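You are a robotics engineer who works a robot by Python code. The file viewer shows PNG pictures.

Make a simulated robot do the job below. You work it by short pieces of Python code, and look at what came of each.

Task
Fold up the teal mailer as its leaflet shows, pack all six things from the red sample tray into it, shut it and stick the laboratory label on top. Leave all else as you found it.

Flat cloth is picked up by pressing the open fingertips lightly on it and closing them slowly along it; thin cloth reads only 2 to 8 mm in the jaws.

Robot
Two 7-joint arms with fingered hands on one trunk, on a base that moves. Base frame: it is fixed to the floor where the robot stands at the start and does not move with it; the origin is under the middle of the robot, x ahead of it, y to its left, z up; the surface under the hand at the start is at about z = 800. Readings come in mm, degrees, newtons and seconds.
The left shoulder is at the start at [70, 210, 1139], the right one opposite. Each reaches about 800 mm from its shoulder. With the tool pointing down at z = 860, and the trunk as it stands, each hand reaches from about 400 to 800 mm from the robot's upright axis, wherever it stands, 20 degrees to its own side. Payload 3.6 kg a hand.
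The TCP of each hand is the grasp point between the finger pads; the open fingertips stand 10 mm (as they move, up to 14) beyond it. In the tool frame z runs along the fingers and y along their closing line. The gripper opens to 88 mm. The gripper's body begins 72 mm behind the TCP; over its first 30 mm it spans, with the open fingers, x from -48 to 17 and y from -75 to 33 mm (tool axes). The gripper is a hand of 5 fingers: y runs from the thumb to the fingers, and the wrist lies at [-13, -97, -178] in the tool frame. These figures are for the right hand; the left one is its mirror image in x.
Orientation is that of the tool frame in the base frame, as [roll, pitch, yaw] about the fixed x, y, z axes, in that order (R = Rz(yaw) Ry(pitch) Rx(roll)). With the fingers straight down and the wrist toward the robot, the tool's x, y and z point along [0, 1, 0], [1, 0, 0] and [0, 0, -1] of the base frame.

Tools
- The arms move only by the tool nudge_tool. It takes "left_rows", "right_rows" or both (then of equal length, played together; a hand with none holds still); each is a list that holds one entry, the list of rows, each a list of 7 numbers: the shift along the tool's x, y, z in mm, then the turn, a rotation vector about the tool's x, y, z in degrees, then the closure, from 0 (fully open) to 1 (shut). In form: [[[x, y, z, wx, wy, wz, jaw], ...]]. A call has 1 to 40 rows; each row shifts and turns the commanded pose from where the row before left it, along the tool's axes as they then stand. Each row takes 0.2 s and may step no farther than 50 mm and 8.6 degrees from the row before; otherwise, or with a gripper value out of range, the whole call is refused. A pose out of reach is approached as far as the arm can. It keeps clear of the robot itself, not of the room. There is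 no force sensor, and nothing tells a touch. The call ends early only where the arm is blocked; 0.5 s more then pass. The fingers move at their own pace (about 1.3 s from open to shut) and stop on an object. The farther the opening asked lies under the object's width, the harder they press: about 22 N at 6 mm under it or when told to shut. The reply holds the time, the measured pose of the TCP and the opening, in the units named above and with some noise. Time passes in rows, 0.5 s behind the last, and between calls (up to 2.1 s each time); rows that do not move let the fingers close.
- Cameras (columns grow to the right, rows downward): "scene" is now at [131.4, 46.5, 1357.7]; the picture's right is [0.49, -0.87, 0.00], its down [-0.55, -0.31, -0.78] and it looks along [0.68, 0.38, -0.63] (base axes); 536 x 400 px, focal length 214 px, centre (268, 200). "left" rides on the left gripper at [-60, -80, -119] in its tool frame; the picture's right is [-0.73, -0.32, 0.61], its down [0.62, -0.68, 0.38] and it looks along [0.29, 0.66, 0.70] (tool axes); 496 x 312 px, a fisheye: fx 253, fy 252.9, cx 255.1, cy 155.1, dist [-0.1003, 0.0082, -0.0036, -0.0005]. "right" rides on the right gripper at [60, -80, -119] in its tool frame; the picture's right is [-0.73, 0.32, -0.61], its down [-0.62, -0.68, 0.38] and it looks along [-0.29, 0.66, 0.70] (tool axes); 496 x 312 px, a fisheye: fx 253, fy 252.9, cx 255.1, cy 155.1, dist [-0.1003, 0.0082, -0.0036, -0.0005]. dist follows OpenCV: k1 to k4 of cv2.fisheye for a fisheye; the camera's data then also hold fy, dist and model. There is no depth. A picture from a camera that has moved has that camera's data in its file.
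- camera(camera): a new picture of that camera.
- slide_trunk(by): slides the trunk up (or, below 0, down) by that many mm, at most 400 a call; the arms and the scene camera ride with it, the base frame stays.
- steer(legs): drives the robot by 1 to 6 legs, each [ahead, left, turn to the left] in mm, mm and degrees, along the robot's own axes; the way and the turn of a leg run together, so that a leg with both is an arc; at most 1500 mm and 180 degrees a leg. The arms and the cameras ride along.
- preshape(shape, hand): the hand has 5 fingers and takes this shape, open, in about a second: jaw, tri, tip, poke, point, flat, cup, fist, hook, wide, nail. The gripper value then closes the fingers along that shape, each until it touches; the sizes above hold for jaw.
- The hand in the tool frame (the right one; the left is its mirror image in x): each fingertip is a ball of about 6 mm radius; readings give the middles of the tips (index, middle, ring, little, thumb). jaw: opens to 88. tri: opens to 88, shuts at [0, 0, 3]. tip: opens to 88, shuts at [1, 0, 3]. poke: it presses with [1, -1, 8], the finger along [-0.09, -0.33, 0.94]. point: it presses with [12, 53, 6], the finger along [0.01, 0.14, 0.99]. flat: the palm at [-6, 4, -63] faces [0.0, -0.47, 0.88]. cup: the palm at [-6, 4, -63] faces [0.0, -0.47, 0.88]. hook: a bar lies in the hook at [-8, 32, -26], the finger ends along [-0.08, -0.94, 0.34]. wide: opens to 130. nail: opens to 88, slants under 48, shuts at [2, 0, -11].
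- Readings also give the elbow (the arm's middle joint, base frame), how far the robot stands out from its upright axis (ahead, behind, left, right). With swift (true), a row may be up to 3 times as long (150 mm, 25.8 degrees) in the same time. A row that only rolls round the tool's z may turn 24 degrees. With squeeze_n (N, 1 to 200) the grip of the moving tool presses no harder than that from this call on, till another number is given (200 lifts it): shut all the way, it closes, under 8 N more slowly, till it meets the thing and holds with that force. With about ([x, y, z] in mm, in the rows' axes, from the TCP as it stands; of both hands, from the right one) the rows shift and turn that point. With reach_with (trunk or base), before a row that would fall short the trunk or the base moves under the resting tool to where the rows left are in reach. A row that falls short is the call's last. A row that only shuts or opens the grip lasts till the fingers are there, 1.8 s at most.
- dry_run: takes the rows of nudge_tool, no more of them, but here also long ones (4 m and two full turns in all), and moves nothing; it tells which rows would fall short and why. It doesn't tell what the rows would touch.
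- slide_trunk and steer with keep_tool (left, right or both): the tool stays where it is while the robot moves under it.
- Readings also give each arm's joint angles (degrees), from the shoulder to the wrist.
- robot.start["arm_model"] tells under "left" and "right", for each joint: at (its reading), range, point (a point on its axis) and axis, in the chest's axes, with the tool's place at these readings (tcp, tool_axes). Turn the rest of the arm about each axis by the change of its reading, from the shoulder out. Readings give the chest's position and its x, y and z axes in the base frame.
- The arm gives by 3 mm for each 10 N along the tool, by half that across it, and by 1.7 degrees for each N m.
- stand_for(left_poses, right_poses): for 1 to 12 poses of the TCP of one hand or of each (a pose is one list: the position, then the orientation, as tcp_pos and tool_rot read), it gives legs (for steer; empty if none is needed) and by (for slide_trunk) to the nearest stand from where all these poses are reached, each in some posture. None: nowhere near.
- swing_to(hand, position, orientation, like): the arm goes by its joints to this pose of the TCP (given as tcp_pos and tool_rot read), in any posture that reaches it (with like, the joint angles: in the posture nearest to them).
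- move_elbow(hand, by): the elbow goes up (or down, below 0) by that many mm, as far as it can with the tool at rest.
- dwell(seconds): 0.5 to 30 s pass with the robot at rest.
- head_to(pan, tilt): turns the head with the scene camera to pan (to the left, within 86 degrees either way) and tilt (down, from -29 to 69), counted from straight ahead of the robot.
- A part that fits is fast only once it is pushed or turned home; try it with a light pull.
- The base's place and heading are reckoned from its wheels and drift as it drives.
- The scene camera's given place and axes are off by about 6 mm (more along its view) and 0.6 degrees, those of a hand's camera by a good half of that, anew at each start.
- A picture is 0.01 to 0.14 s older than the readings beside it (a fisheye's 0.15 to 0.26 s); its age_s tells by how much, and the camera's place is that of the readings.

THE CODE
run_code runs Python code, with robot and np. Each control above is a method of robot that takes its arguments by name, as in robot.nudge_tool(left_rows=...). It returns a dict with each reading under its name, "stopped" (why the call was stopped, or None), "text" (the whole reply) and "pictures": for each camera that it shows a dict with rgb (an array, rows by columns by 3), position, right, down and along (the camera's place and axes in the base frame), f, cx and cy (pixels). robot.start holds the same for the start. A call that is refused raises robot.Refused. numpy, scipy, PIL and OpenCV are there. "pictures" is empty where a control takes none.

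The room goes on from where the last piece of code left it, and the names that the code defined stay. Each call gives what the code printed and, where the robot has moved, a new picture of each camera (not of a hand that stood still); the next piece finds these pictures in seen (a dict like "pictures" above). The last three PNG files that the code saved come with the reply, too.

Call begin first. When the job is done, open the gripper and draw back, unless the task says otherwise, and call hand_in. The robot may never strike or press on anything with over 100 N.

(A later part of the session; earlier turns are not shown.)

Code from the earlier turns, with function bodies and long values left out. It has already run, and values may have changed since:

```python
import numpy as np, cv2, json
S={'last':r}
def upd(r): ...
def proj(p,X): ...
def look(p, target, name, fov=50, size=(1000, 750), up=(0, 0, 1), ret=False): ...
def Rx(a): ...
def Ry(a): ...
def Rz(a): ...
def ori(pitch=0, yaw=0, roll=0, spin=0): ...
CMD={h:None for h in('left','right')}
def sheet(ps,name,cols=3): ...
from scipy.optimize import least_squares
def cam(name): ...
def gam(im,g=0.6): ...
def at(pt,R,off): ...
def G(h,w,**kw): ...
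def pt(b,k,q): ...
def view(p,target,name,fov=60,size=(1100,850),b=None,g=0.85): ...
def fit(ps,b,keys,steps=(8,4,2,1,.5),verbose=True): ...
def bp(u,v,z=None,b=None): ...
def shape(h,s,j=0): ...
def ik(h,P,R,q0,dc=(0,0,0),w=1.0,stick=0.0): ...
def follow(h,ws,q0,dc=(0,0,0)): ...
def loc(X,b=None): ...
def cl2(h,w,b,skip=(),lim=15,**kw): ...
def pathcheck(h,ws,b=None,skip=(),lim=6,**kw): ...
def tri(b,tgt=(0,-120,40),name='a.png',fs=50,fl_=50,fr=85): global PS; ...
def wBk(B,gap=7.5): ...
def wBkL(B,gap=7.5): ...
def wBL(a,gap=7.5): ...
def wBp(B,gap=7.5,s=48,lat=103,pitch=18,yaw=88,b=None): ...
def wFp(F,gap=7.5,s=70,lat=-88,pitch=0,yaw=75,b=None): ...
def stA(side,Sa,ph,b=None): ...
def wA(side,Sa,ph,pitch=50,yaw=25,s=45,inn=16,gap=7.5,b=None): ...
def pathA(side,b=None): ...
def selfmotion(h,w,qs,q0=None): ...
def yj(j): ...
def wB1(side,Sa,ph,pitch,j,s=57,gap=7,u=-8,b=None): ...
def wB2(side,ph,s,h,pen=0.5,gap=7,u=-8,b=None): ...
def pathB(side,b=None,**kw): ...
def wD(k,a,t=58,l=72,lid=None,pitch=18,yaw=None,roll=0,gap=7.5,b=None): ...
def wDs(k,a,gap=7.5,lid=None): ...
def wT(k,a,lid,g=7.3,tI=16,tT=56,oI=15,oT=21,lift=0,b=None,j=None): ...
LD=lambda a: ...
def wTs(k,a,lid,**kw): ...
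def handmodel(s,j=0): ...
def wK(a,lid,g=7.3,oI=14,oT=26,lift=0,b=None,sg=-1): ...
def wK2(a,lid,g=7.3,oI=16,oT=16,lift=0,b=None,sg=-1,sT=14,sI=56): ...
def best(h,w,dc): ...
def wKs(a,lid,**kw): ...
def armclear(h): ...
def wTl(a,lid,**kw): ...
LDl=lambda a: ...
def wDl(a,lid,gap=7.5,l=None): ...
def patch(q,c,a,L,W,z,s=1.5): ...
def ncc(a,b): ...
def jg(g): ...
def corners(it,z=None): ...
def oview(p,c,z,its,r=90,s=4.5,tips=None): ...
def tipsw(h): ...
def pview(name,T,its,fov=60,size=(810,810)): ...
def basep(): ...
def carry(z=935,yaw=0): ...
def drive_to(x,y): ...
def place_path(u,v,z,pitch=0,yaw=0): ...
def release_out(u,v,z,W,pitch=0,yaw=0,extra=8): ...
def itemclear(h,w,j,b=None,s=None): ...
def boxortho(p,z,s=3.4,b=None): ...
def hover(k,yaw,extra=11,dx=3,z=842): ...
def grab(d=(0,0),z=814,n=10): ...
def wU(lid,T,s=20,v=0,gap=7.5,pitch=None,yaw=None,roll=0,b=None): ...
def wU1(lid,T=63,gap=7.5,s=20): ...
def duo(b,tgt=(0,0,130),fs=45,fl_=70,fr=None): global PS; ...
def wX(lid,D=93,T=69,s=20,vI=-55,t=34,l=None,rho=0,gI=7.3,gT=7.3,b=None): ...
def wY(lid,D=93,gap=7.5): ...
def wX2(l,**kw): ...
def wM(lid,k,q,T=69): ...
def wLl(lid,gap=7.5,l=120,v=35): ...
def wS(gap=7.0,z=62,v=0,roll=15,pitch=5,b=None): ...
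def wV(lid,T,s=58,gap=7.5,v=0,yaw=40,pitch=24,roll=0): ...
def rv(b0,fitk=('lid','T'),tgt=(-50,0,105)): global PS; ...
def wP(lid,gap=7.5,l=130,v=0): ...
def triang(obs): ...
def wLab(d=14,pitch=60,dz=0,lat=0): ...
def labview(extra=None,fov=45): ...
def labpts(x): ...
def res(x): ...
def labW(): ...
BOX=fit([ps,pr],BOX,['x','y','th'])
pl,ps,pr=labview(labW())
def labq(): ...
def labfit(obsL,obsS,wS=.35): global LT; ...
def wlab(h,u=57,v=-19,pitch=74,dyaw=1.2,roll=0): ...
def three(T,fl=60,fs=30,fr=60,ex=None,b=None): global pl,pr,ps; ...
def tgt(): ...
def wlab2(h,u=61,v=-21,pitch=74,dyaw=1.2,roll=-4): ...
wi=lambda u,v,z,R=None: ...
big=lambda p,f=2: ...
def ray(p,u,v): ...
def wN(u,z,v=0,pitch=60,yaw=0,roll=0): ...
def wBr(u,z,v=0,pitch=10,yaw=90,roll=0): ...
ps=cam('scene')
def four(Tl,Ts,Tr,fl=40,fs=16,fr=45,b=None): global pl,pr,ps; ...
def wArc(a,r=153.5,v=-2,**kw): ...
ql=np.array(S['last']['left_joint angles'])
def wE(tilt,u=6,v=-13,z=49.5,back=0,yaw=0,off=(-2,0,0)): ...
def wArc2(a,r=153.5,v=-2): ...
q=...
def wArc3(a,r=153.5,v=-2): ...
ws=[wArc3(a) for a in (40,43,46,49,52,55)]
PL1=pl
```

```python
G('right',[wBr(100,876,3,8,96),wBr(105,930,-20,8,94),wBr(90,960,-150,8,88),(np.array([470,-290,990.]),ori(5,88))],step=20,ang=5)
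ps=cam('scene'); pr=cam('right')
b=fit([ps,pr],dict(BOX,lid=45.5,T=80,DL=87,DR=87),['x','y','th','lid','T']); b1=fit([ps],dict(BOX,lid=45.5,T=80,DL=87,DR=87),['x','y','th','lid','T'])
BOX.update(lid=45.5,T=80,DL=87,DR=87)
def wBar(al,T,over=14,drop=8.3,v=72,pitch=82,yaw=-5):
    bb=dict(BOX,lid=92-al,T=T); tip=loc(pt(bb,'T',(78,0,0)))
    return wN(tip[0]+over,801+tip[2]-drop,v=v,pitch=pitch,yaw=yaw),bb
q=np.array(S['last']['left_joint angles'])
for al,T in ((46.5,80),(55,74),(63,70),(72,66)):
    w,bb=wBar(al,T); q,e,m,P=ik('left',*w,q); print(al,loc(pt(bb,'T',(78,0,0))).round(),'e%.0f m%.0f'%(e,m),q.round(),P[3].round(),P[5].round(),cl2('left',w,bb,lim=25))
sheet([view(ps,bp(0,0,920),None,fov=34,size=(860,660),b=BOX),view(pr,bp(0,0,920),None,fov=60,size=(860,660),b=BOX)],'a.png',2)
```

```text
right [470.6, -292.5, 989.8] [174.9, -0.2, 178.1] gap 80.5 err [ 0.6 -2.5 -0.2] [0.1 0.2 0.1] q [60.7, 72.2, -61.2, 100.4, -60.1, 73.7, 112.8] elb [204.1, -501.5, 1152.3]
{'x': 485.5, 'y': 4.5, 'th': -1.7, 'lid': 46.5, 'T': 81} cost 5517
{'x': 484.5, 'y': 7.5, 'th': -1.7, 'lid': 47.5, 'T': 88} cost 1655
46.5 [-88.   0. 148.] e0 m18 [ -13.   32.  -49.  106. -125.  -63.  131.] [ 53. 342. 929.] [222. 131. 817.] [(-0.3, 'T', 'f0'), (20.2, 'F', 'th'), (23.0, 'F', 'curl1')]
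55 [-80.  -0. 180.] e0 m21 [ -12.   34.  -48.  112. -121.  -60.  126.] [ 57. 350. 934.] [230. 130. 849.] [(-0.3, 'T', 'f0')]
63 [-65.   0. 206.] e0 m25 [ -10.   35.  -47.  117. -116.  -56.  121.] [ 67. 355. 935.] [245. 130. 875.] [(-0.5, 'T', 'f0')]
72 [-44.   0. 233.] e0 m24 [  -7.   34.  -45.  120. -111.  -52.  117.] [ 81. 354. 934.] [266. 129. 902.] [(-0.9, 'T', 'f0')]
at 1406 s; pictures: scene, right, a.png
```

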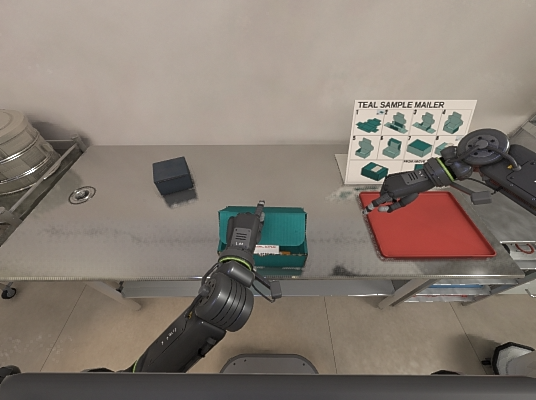

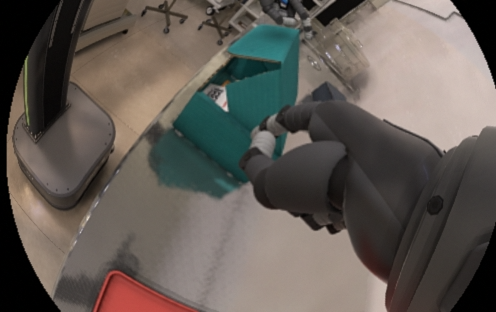

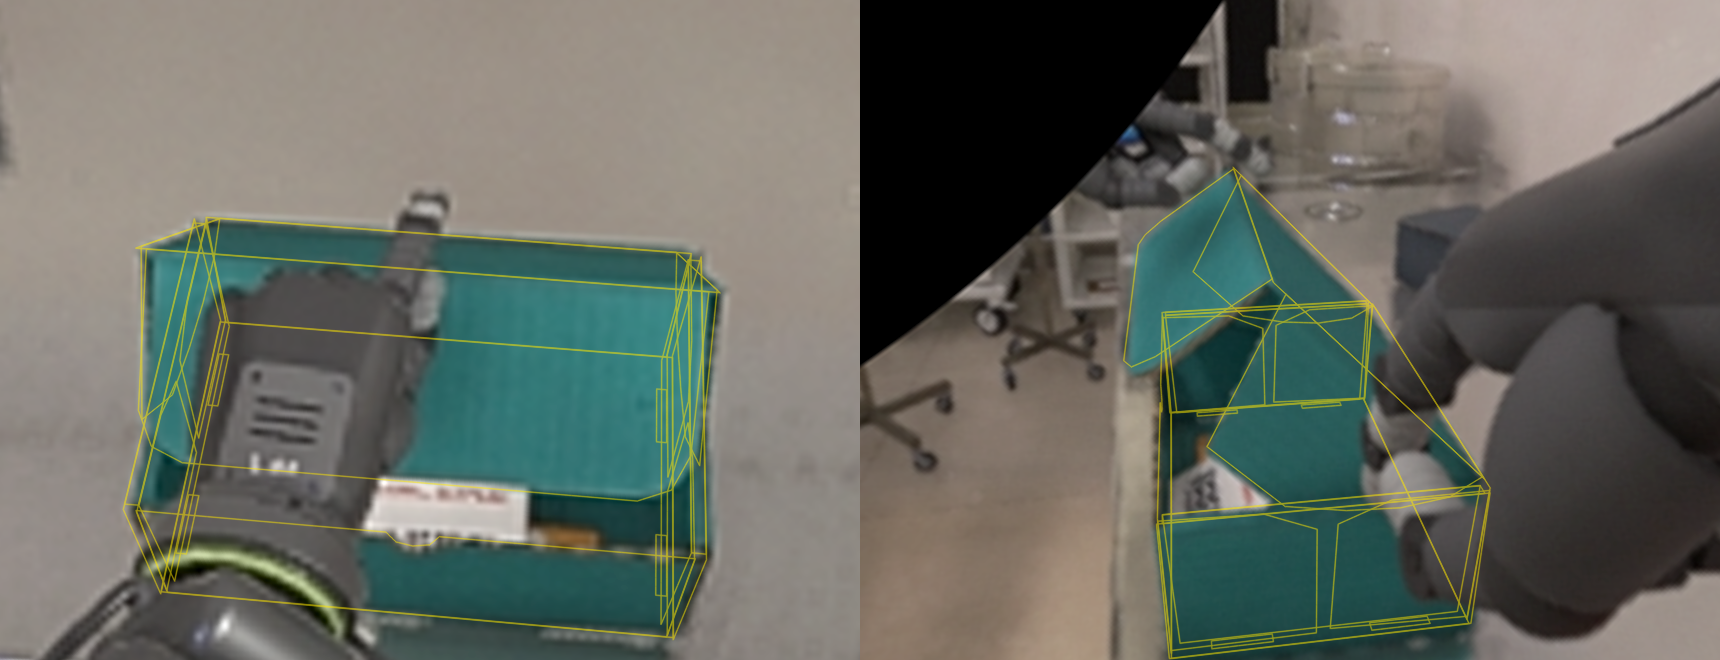

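```python
BOX.update(x=485,y=6.5,th=-1.7,lid=46.5,T=82)
ws=[wN(-50,1005,v=-10,pitch=52,yaw=0),wN(-85,980,v=-5,pitch=62,yaw=0),wN(-112,952,v=20,pitch=74,yaw=-3),wN(-108,928,v=60,pitch=82,yaw=-5),wN(-100,926,v=72,pitch=82,yaw=-5)]
pathcheck('left',ws,lim=25)
G('left',ws,step=15,ang=4,dry=True)
follow('left',ws,np.array(S['last']['left_joint angles']))
```

```text
left path 14 steps; worst [((14.7, 'T', 'f0'), 13), ((15.6, 'T', 'f0'), 10), ((16.2, 'T', 'f0'), 7), ((16.4, 'T', 'f0'), 1)]
15 rows: ['every row is in reach']
  e 0.0 m 9 [-19.  10. -49. 135. -74. -50.  57.] elb [ 15. 232. 903.] wr [203.  28. 996.]
  e 0.0 m 18 [ -21.   18.  -53.  126. -101.  -51.   86.] elb [  2. 271. 914.] wr [173.  34. 931.]
  e 0.0 m 21 [ -20.   26.  -53.  115. -121.  -60.  113.] elb [ 13. 312. 924.] wr [164.  71. 857.]
  e 0.0 m 14 [ -17.   29.  -50.  104. -131.  -67.  131.] elb [ 29. 330. 928.] wr [186. 116. 804.]
  e 0.0 m 15 [ -17.   31.  -49.  104. -130.  -66.  132.] elb [ 33. 336. 930.] wr [194. 128. 802.]
at 1406 s; pictures: scene
```

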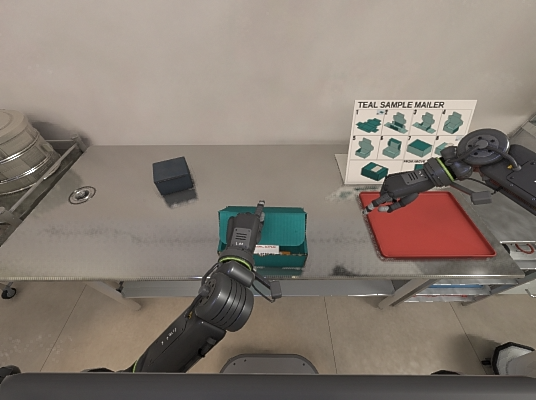

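```python
G('left',ws,step=15,ang=4)
shape('right','tri')
ps=cam('scene'); pr=cam('right'); pl=cam('left')
b1=fit([ps],BOX,['x','y','th','lid','T'])
sheet([view(ps,bp(0,0,920),None,fov=34,size=(860,660),b=BOX),view(pr,bp(0,0,920),None,fov=60,size=(860,660),b=BOX),view(pl,bp(-70,40,920),None,fov=70,size=(860,660),b=BOX)],'a.png',2)
print(loc(tipsw('left')[0]), S['last']['right_fingertips'])
```

```text
left [381.5, 93.4, 871.8] [98.2, 0.2, 83.1] gap 80.7 err [ 0.4  0.2 -1.7] [-0.2  0.2 -0.2] q [-13.1, 33.5, -54.5, 104.7, -125.2, -69.9, 128.6] elb [51.2, 351.1, 932.8]
right tri [[6.9, 47.0, 2.9], [-7.1, 50.5, 3.9], [-21.1, -6.3, -47.4], [-30.6, -6.6, -52.2], [-0.1, -50.2, 1.0]] None
{'x': 485, 'y': 6.5, 'th': -2.9, 'lid': 47.0, 'T': 86} cost 1812
[-99.8  71.8 123.1] [[6.9, 47.0, 2.9], [-7.1, 50.5, 3.9], [-21.1, -6.3, -47.4], [-30.6, -6.6, -52.2], [-0.1, -50.2, 1.0]]
at 1411 s; pictures: scene, right, left, a.png
```

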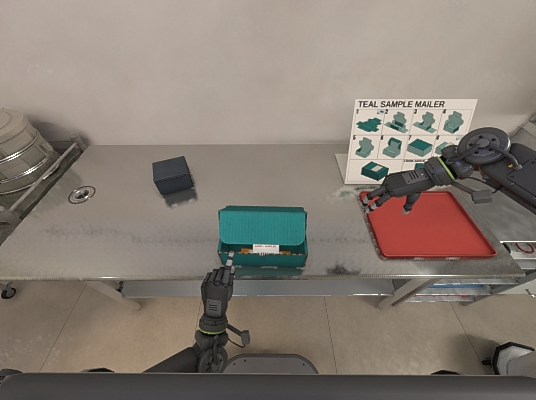

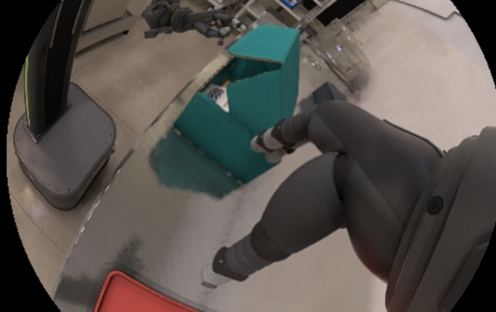

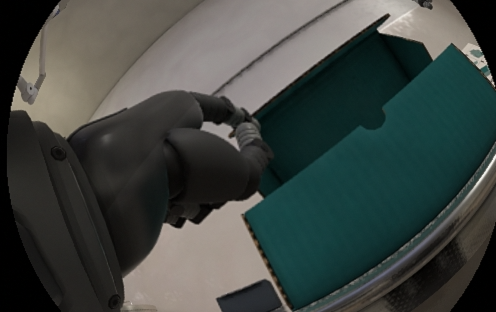

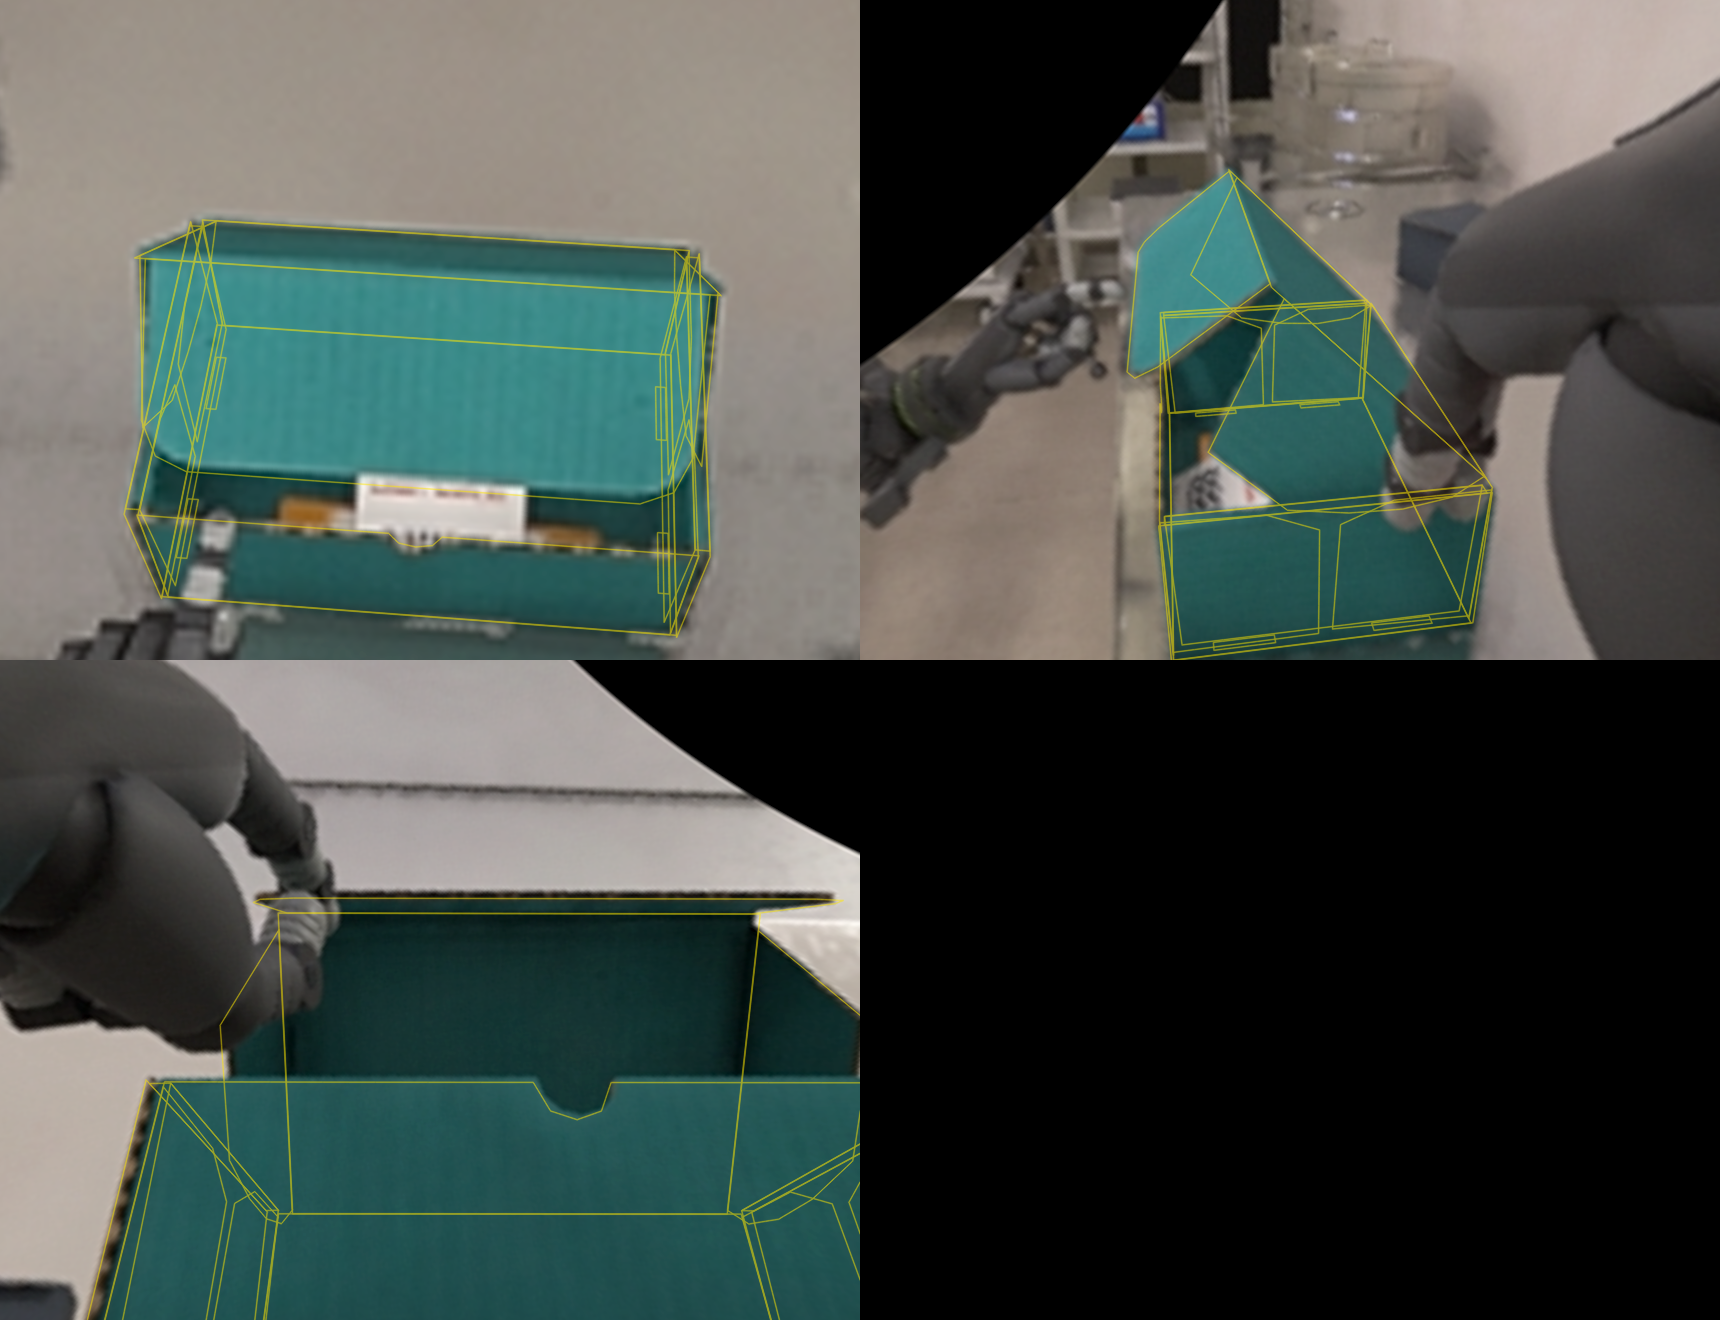

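```python
BOX.update(th=-2.0,lid=46,T=82)
ws=[wN(-71,926,v=72,pitch=82,yaw=-5)]+[wBar(al,T,over=16)[0] for al,T in ((46,82),(51,78),(56,75),(61,72),(66,70))]
G('left',ws,step=5,ang=3)
ps=cam('scene'); pr=cam('right'); pl=cam('left')
b1=fit([ps,pr],dict(BOX,lid=26,T=70),['lid','T','DL','DR'])
sheet([view(ps,bp(0,0,920),None,fov=34,size=(860,660)),view(pr,bp(0,0,940),None,fov=65,size=(860,660),b=b1),view(pl,bp(-30,20,940),None,fov=80,size=(860,660),b=b1),view(ps,bp(0,0,920),None,fov=34,size=(860,660),b=b1)],'a.png',2)
print(loc(tipsw('left')[0]))
```

```text
left [438.6, 93.7, 953.8] [98.2, 0.1, 82.8] gap 80.7 err [-0.2  1.9 -0.1] [-0.1  0.2 -0.2] q [-9.0, 34.7, -47.3, 118.6, -113.9, -55.5, 118.3] elb [73.2, 355.8, 930.7]
{'lid': 29.5, 'T': 65.0, 'DL': 94, 'DR': 121} cost 6928
[-43.3  73.4 204.9]
at 1418 s; pictures: scene, left, a.png
```

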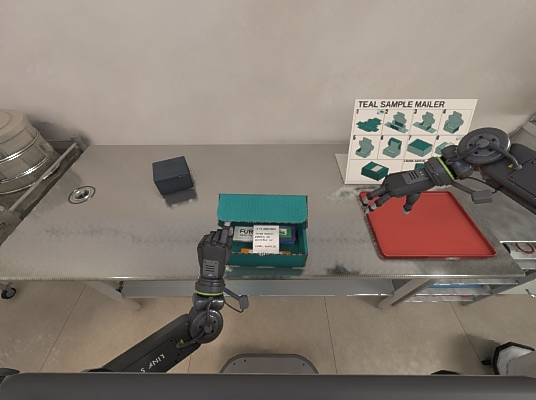

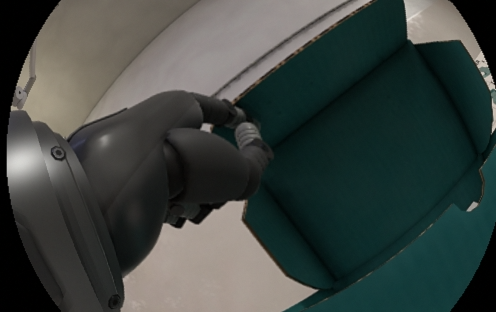

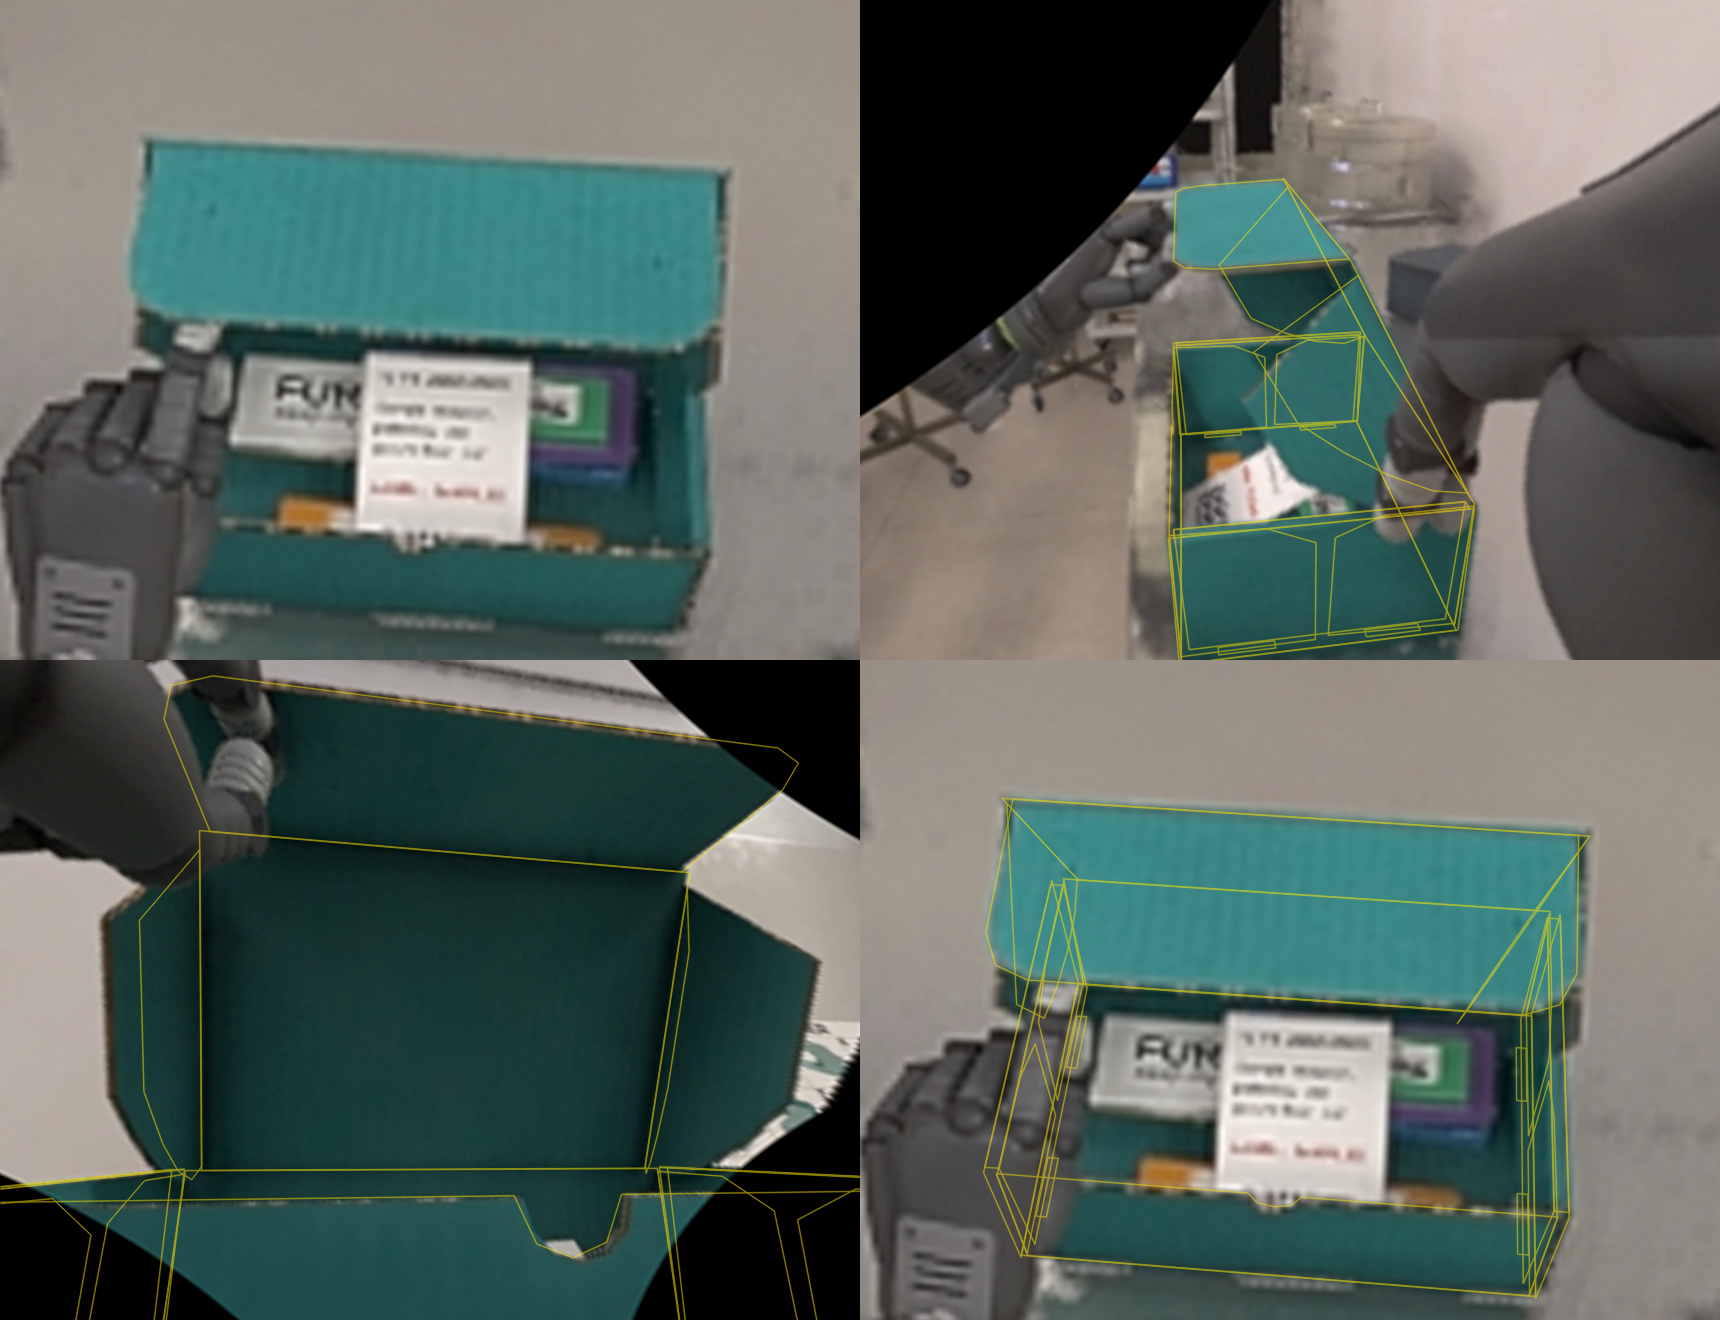

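```python
BOX.update(lid=29.5,T=65,DL=85,DR=85)
PS2,PR2=ps,pr
T0=bp(-20,-15,840)
qs=[look(PL1,T0,None,fov=32,size=(800,700)),look(PS2,T0,None,fov=14,size=(800,700)),look(PR2,T0,None,fov=24,size=(800,700))]
def labC(x):
    R=Rz(BOX['th']+x[3])@Ry(-x[4])@Rx(x[5]); c=bp(x[0],x[1],801+x[2])
    return c+np.array([[-57,38,0],[-57,-38,0],[57,-38,0],[57,38,0]])@R.T,R,c
xL=np.array([-24,-13,33,0,28,0.])
def showlab(qs,x,name='a.png'):
    ims=[]
    for q in qs:
        im=gam(q['rgb'],.8).copy(); cv2.polylines(im,[np.round(proj(q,labC(x)[0])).astype(np.int32)],True,(255,0,0),1); ims.append(im)
    sheet(ims,name,2)
showlab(qs,xL)
```

```text
at 1418 s; pictures: a.png
```

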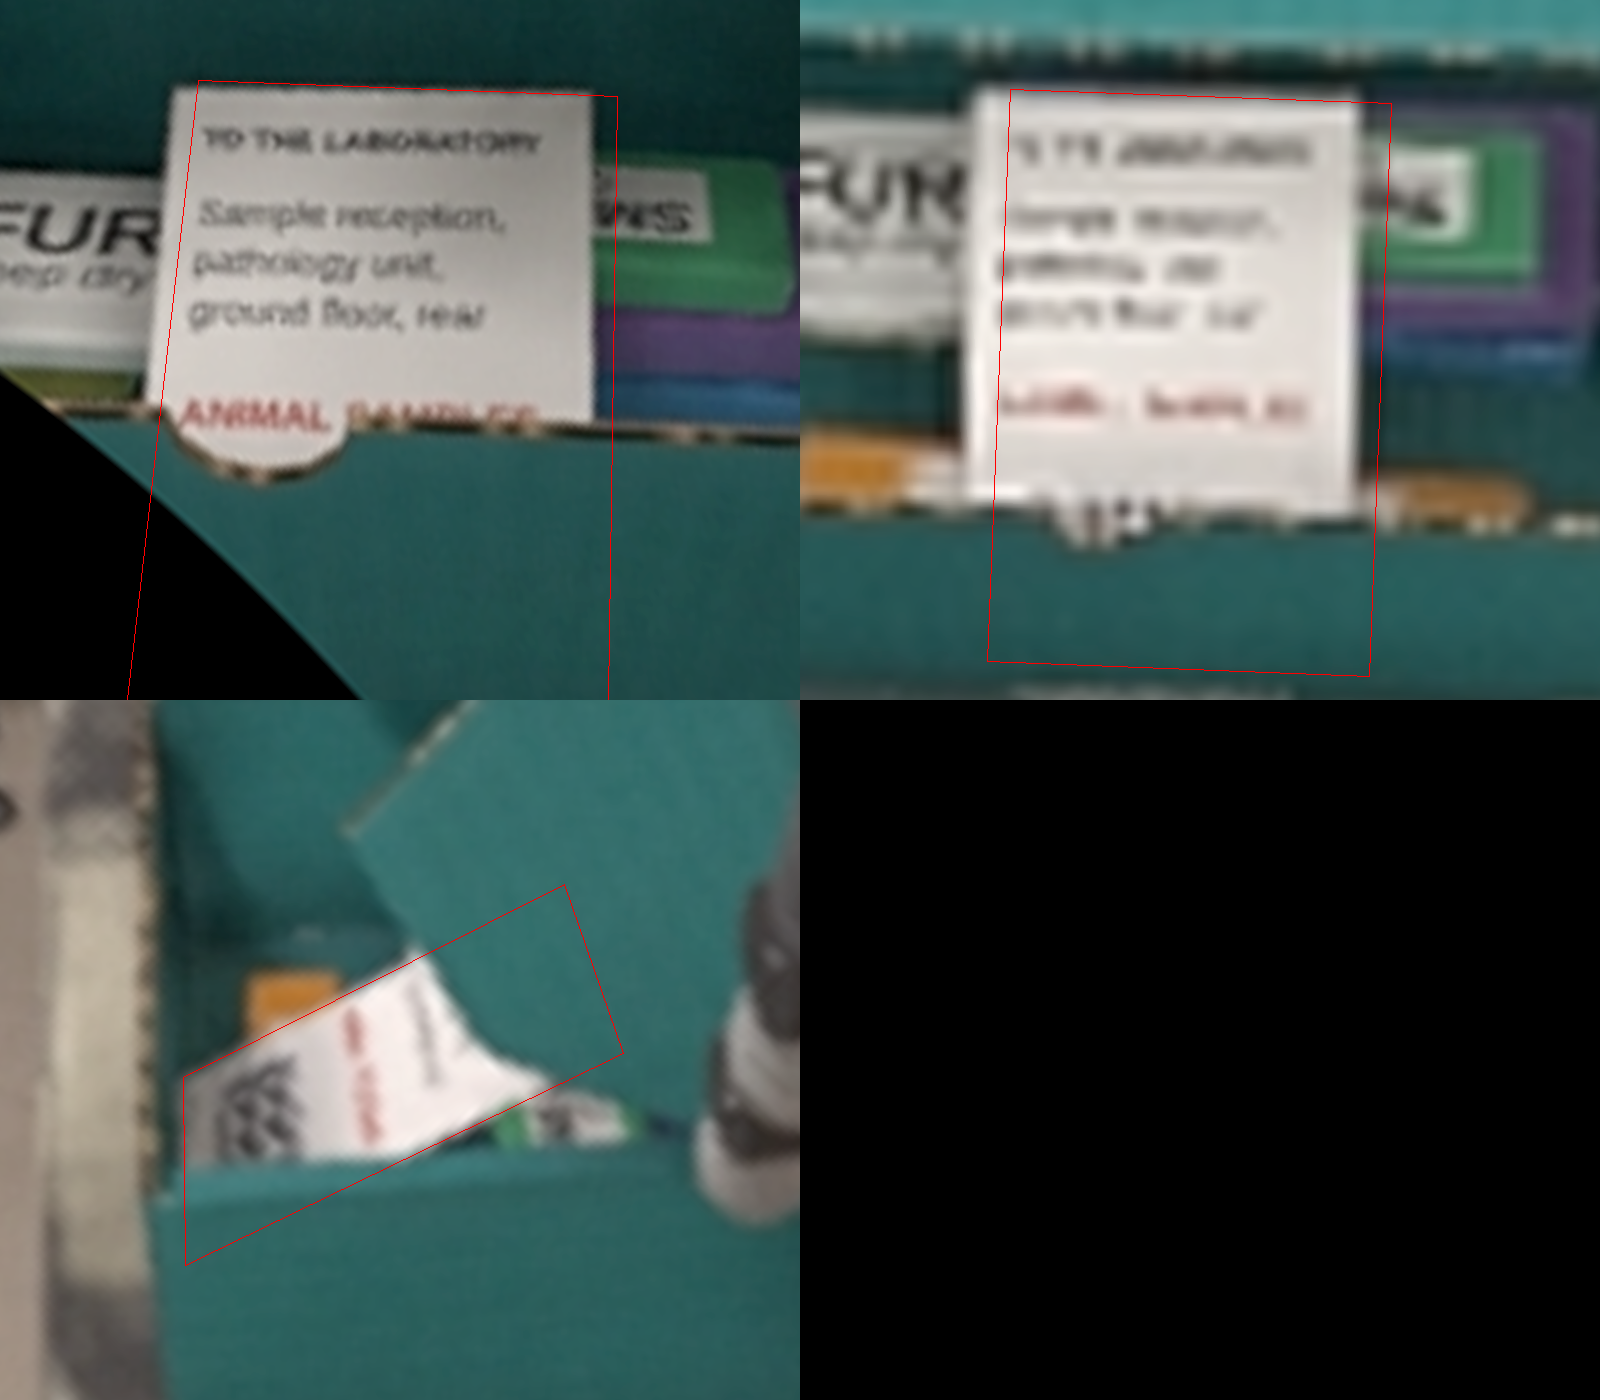

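```python
def dline(q,A,B,p):
    a,b=proj(q,A),proj(q,B); t=(b-a)/np.linalg.norm(b-a); return (np.array(p)-a)@np.array([-t[1],t[0]])
def resL(x):
    C=labC(x)[0]; e=[]
    e+=list(proj(qs[0],C[3])-(175,89))+list(proj(qs[0],C[2])-(591,91))+[dline(qs[0],C[0],C[3],(146,400)),dline(qs[0],C[1],C[2],(594,420))]
    e+=[.5*v for v in list(proj(qs[1],C[3])-(173,86))+list(proj(qs[1],C[2])-(561,92))+[dline(qs[1],C[0],C[3],(166,490)),dline(qs[1],C[1],C[2],(558,505))]]
    e+=[.7*v for v in list(proj(qs[2],C[0])-(180,378))+[dline(qs[2],C[0],C[3],(415,247)),dline(qs[2],C[1],C[2],(400,457)),dline(qs[2],C[1],C[2],(545,390))]]
    return np.array(e)
s=least_squares(resL,xL); xL=s.x; print(xL.round(1),s.fun.round(1)); print([loc(c).round(1) for c in labC(xL)[0]])
def wE(tilt,sl=4,back=0,deep=2.0,dvv=0,x=None):
    x=xL if x is None else x; C,Rl,c=labC(x)
    R=Rz(BOX['th']+x[3])@Ry(-tilt)@Rx(x[5])@ori(0,90); P=c+Rl[:,0]*sl+Rl[:,1]*dvv-R[:,2]*back
    return at(P,R,(0,0,2.5-deep))
qr=np.array(S['last']['right_joint angles'])
for al,T in ((62.5,65),(68,60),(72,57)):
  wl,bb=wBar(al,T,over=16); bb.update(DL=85,DR=85)
  for tilt in (22,28,34):
    for sl in (0,8):
        w=wE(tilt,sl); q,e,m,_=ik('right',*w,qr)
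        print(al,tilt,sl,'e%.0f m%.0f'%(e,m),cl2('right',w,bb,lim=12,s='tri',j=0,other=wl))
```

```text
[-22.9  -9.7  32.3   1.9  27.1  -0.5] [-2.5 -2.7 -2.7  1.4  2.   1.   6.4  2.8  2.3  1.2 -7.7 -2.3  1.  -2.5 -5.2 -0.1  2.5]
[array([-74.7,  26.6,   6.1]), array([-72.5, -49.4,   6.7]), array([ 28.9, -46. ,  58.6]), array([26.7, 29.9, 58. ])]
62.5 22 0 e0 m22 [(-41.7, 'T', 'wrist2'), (4.3, 'T', 'wrist'), (4.4, 'DR', 'wrist2'), (8.9, 'DR', 'wrist')]
62.5 22 8 e0 m22 [(-44.2, 'T', 'wrist2'), (1.0, 'T', 'wrist'), (1.7, 'DR', 'wrist2'), (6.9, 'DR', 'wrist'), (11.3, 'lid', 'wrist2')]
62.5 28 0 e0 m19 [(-31.1, 'T', 'wrist2'), (5.6, 'F', 'palm'), (10.3, 'T', 'wrist'), (11.1, 'F', 'f0')]
62.5 28 8 e0 m20 [(-36.6, 'T', 'wrist2'), (5.7, 'T', 'wrist'), (11.8, 'DR', 'wrist2')]
62.5 34 0 e0 m11 [(-13.9, 'T', 'wrist2'), (-1.8, 'F', 'palm'), (4.2, 'F', 'f0'), (4.5, 'F', 'thb')]
62.5 34 8 e0 m12 [(-21.3, 'T', 'wrist2'), (6.2, 'F', 'palm')]
68 22 0 e0 m22 [(-24.7, 'T', 'wrist2'), (3.6, 'DR', 'wrist2'), (10.2, 'DR', 'wrist')]
68 22 8 e0 m22 [(-30.2, 'T', 'wrist2'), (1.7, 'DR', 'wrist2'), (6.8, 'DR', 'wrist')]
68 28 0 e0 m19 [(-10.8, 'T', 'wrist2'), (5.6, 'F', 'palm'), (11.1, 'F', 'f0')]
68 28 8 e0 m20 [(-18.1, 'T', 'wrist2'), (10.2, 'DR', 'wrist2')]
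68 34 0 e0 m11 [(-1.8, 'F', 'palm'), (4.2, 'F', 'f0'), (4.5, 'F', 'thb'), (6.6, 'T', 'wrist2')]
68 34 8 e0 m12 [(-1.0, 'T', 'wrist2'), (6.2, 'F', 'palm')]
72 22 0 e0 m22 [(-9.5, 'T', 'wrist2'), (2.0, 'DR', 'wrist2')]
72 22 8 e0 m22 [(-15.8, 'T', 'wrist2'), (0.6, 'DR', 'wrist2'), (9.1, 'DR', 'wrist')]
72 28 0 e0 m19 [(5.5, 'T', 'wrist2'), (5.6, 'F', 'palm'), (11.1, 'F', 'f0'), (12.0, 'DR', 'wrist2')]
72 28 8 e0 m20 [(-2.0, 'T', 'wrist2'), (8.8, 'DR', 'wrist2')]
72 34 0 e0 m11 [(-1.8, 'F', 'palm'), (4.2, 'F', 'f0'), (4.5, 'F', 'thb')]
72 34 8 e0 m12 [(6.2, 'F', 'palm')]
at 1418 s; pictures: none, as the robot has not moved
```

```python
ws=[wBar(al,T,over=19)[0] for al,T in ((66,62),(69,58),(71,54))]
G('left',ws,step=4,ang=3)
ps=cam('scene'); pr=cam('right'); pl=cam('left')
b1=fit([ps,pr],dict(BOX,lid=21,T=55),['lid','T'])
b1=fit([pl],b1,['DL','DR'])
sheet([view(ps,bp(0,0,920),None,fov=34,size=(860,660)),view(pr,bp(0,0,940),None,fov=65,size=(860,660),b=b1),view(pl,bp(10,20,940),None,fov=80,size=(860,660),g=.6),view(ps,bp(0,0,920),None,fov=34,size=(860,660),b=b1)],'a.png',2)
print(loc(tipsw('left')[0]),loc(pt(b1,'T',(78,0,0))))
```

```text
left [456.8, 90.7, 986.0] [98.3, 0.1, 82.8] gap 80.7 err [-0.2 -0.4 -0.9] [-0.1  0.3 -0.2] q [-6.8, 33.7, -44.4, 122.7, -107.8, -50.3, 112.7] elb [82.0, 353.2, 930.7]
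{'lid': 19, 'T': 53} cost 7836
{'DL': 85, 'DR': 90.5} cost 2889
[-24.9  71.  237.1] [-37.3   0.  252.1]
at 1424 s; pictures: scene, left, a.png
```

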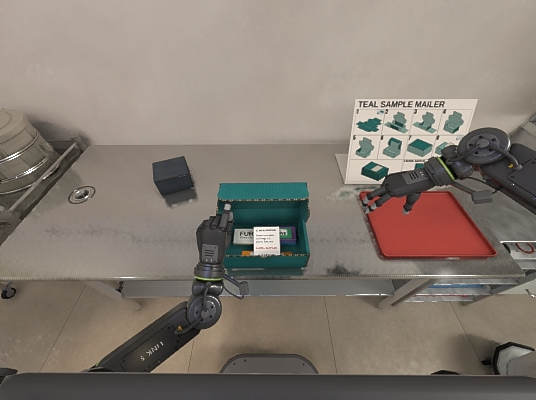

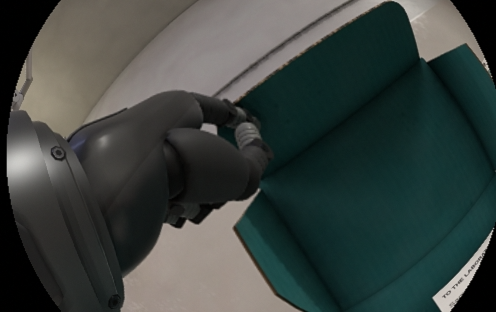

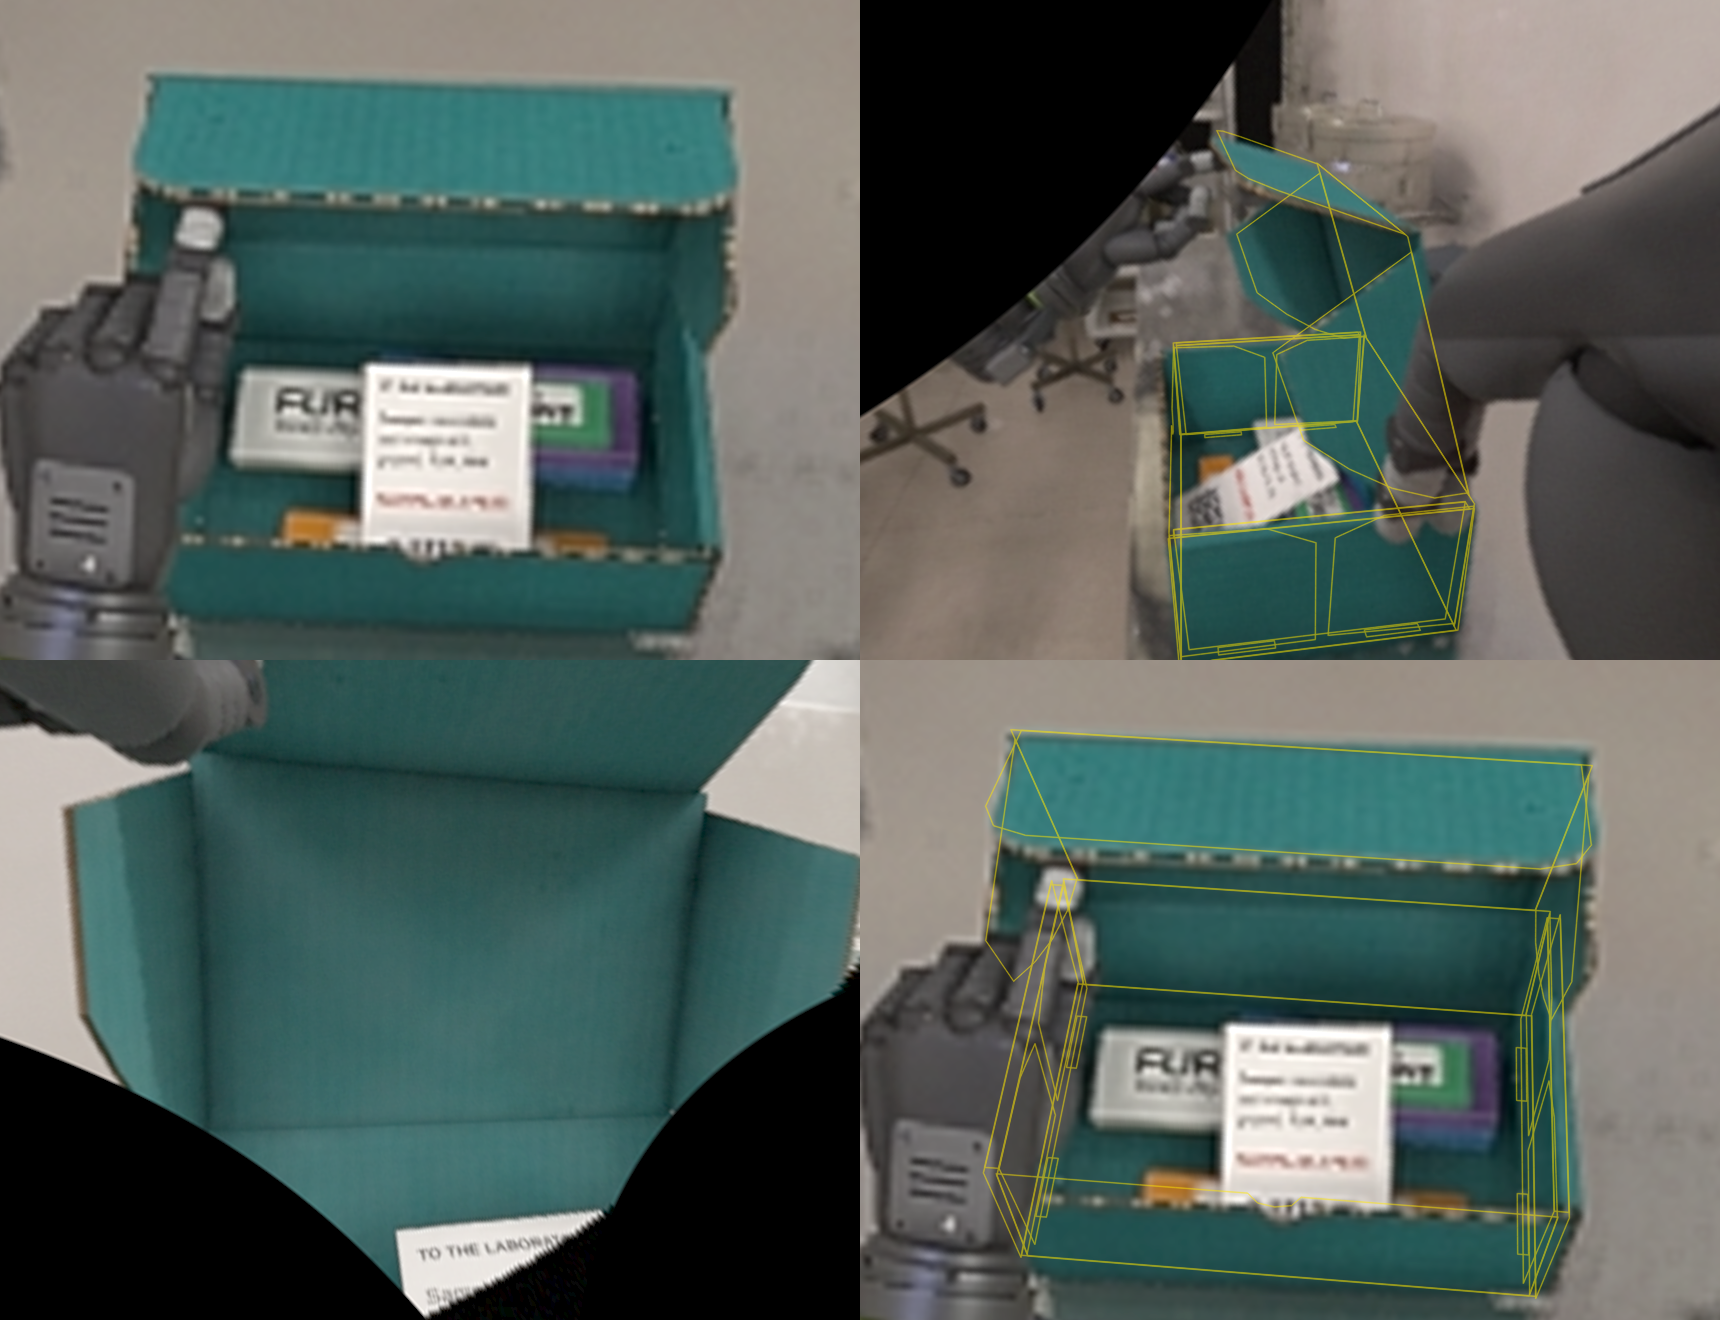

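```python
upd(robot.dwell(seconds=0.5)); ps=cam('scene'); pr=cam('right'); pl=cam('left')
b0=dict(BOX,lid=21,T=55,x=482,th=0.3,y=5)
b1=fit([ps],b0,['x','y','th','lid','T']); b2=fit([ps,pr,pl],b0,['x','y','th','lid','T','DL','DR','B']); 
b3=fit([ps,pr,pl],b2,['pitch','x','lid','T'])
sheet([view(ps,bp(0,0,920),None,fov=34,size=(860,660),b=b2),view(pr,bp(0,0,900),None,fov=50,size=(860,660),b=b2),view(pl,bp(10,20,940),None,fov=90,size=(860,660),g=.6,b=b2),view(ps,bp(50,-100,900),None,fov=14,size=(860,660),g=.6)],'a.png',2)
```

```text
{'x': 480, 'y': 5.5, 'th': 0.6, 'lid': 16, 'T': 64.5} cost 2948
{'x': 490, 'y': 5, 'th': 0.9, 'lid': 19, 'T': 55, 'DL': 84, 'DR': 84, 'B': 88} cost 10658
{'pitch': 0.0, 'x': 490, 'lid': 19, 'T': 55} cost 10658
at 1428 s; pictures: scene, a.png
```

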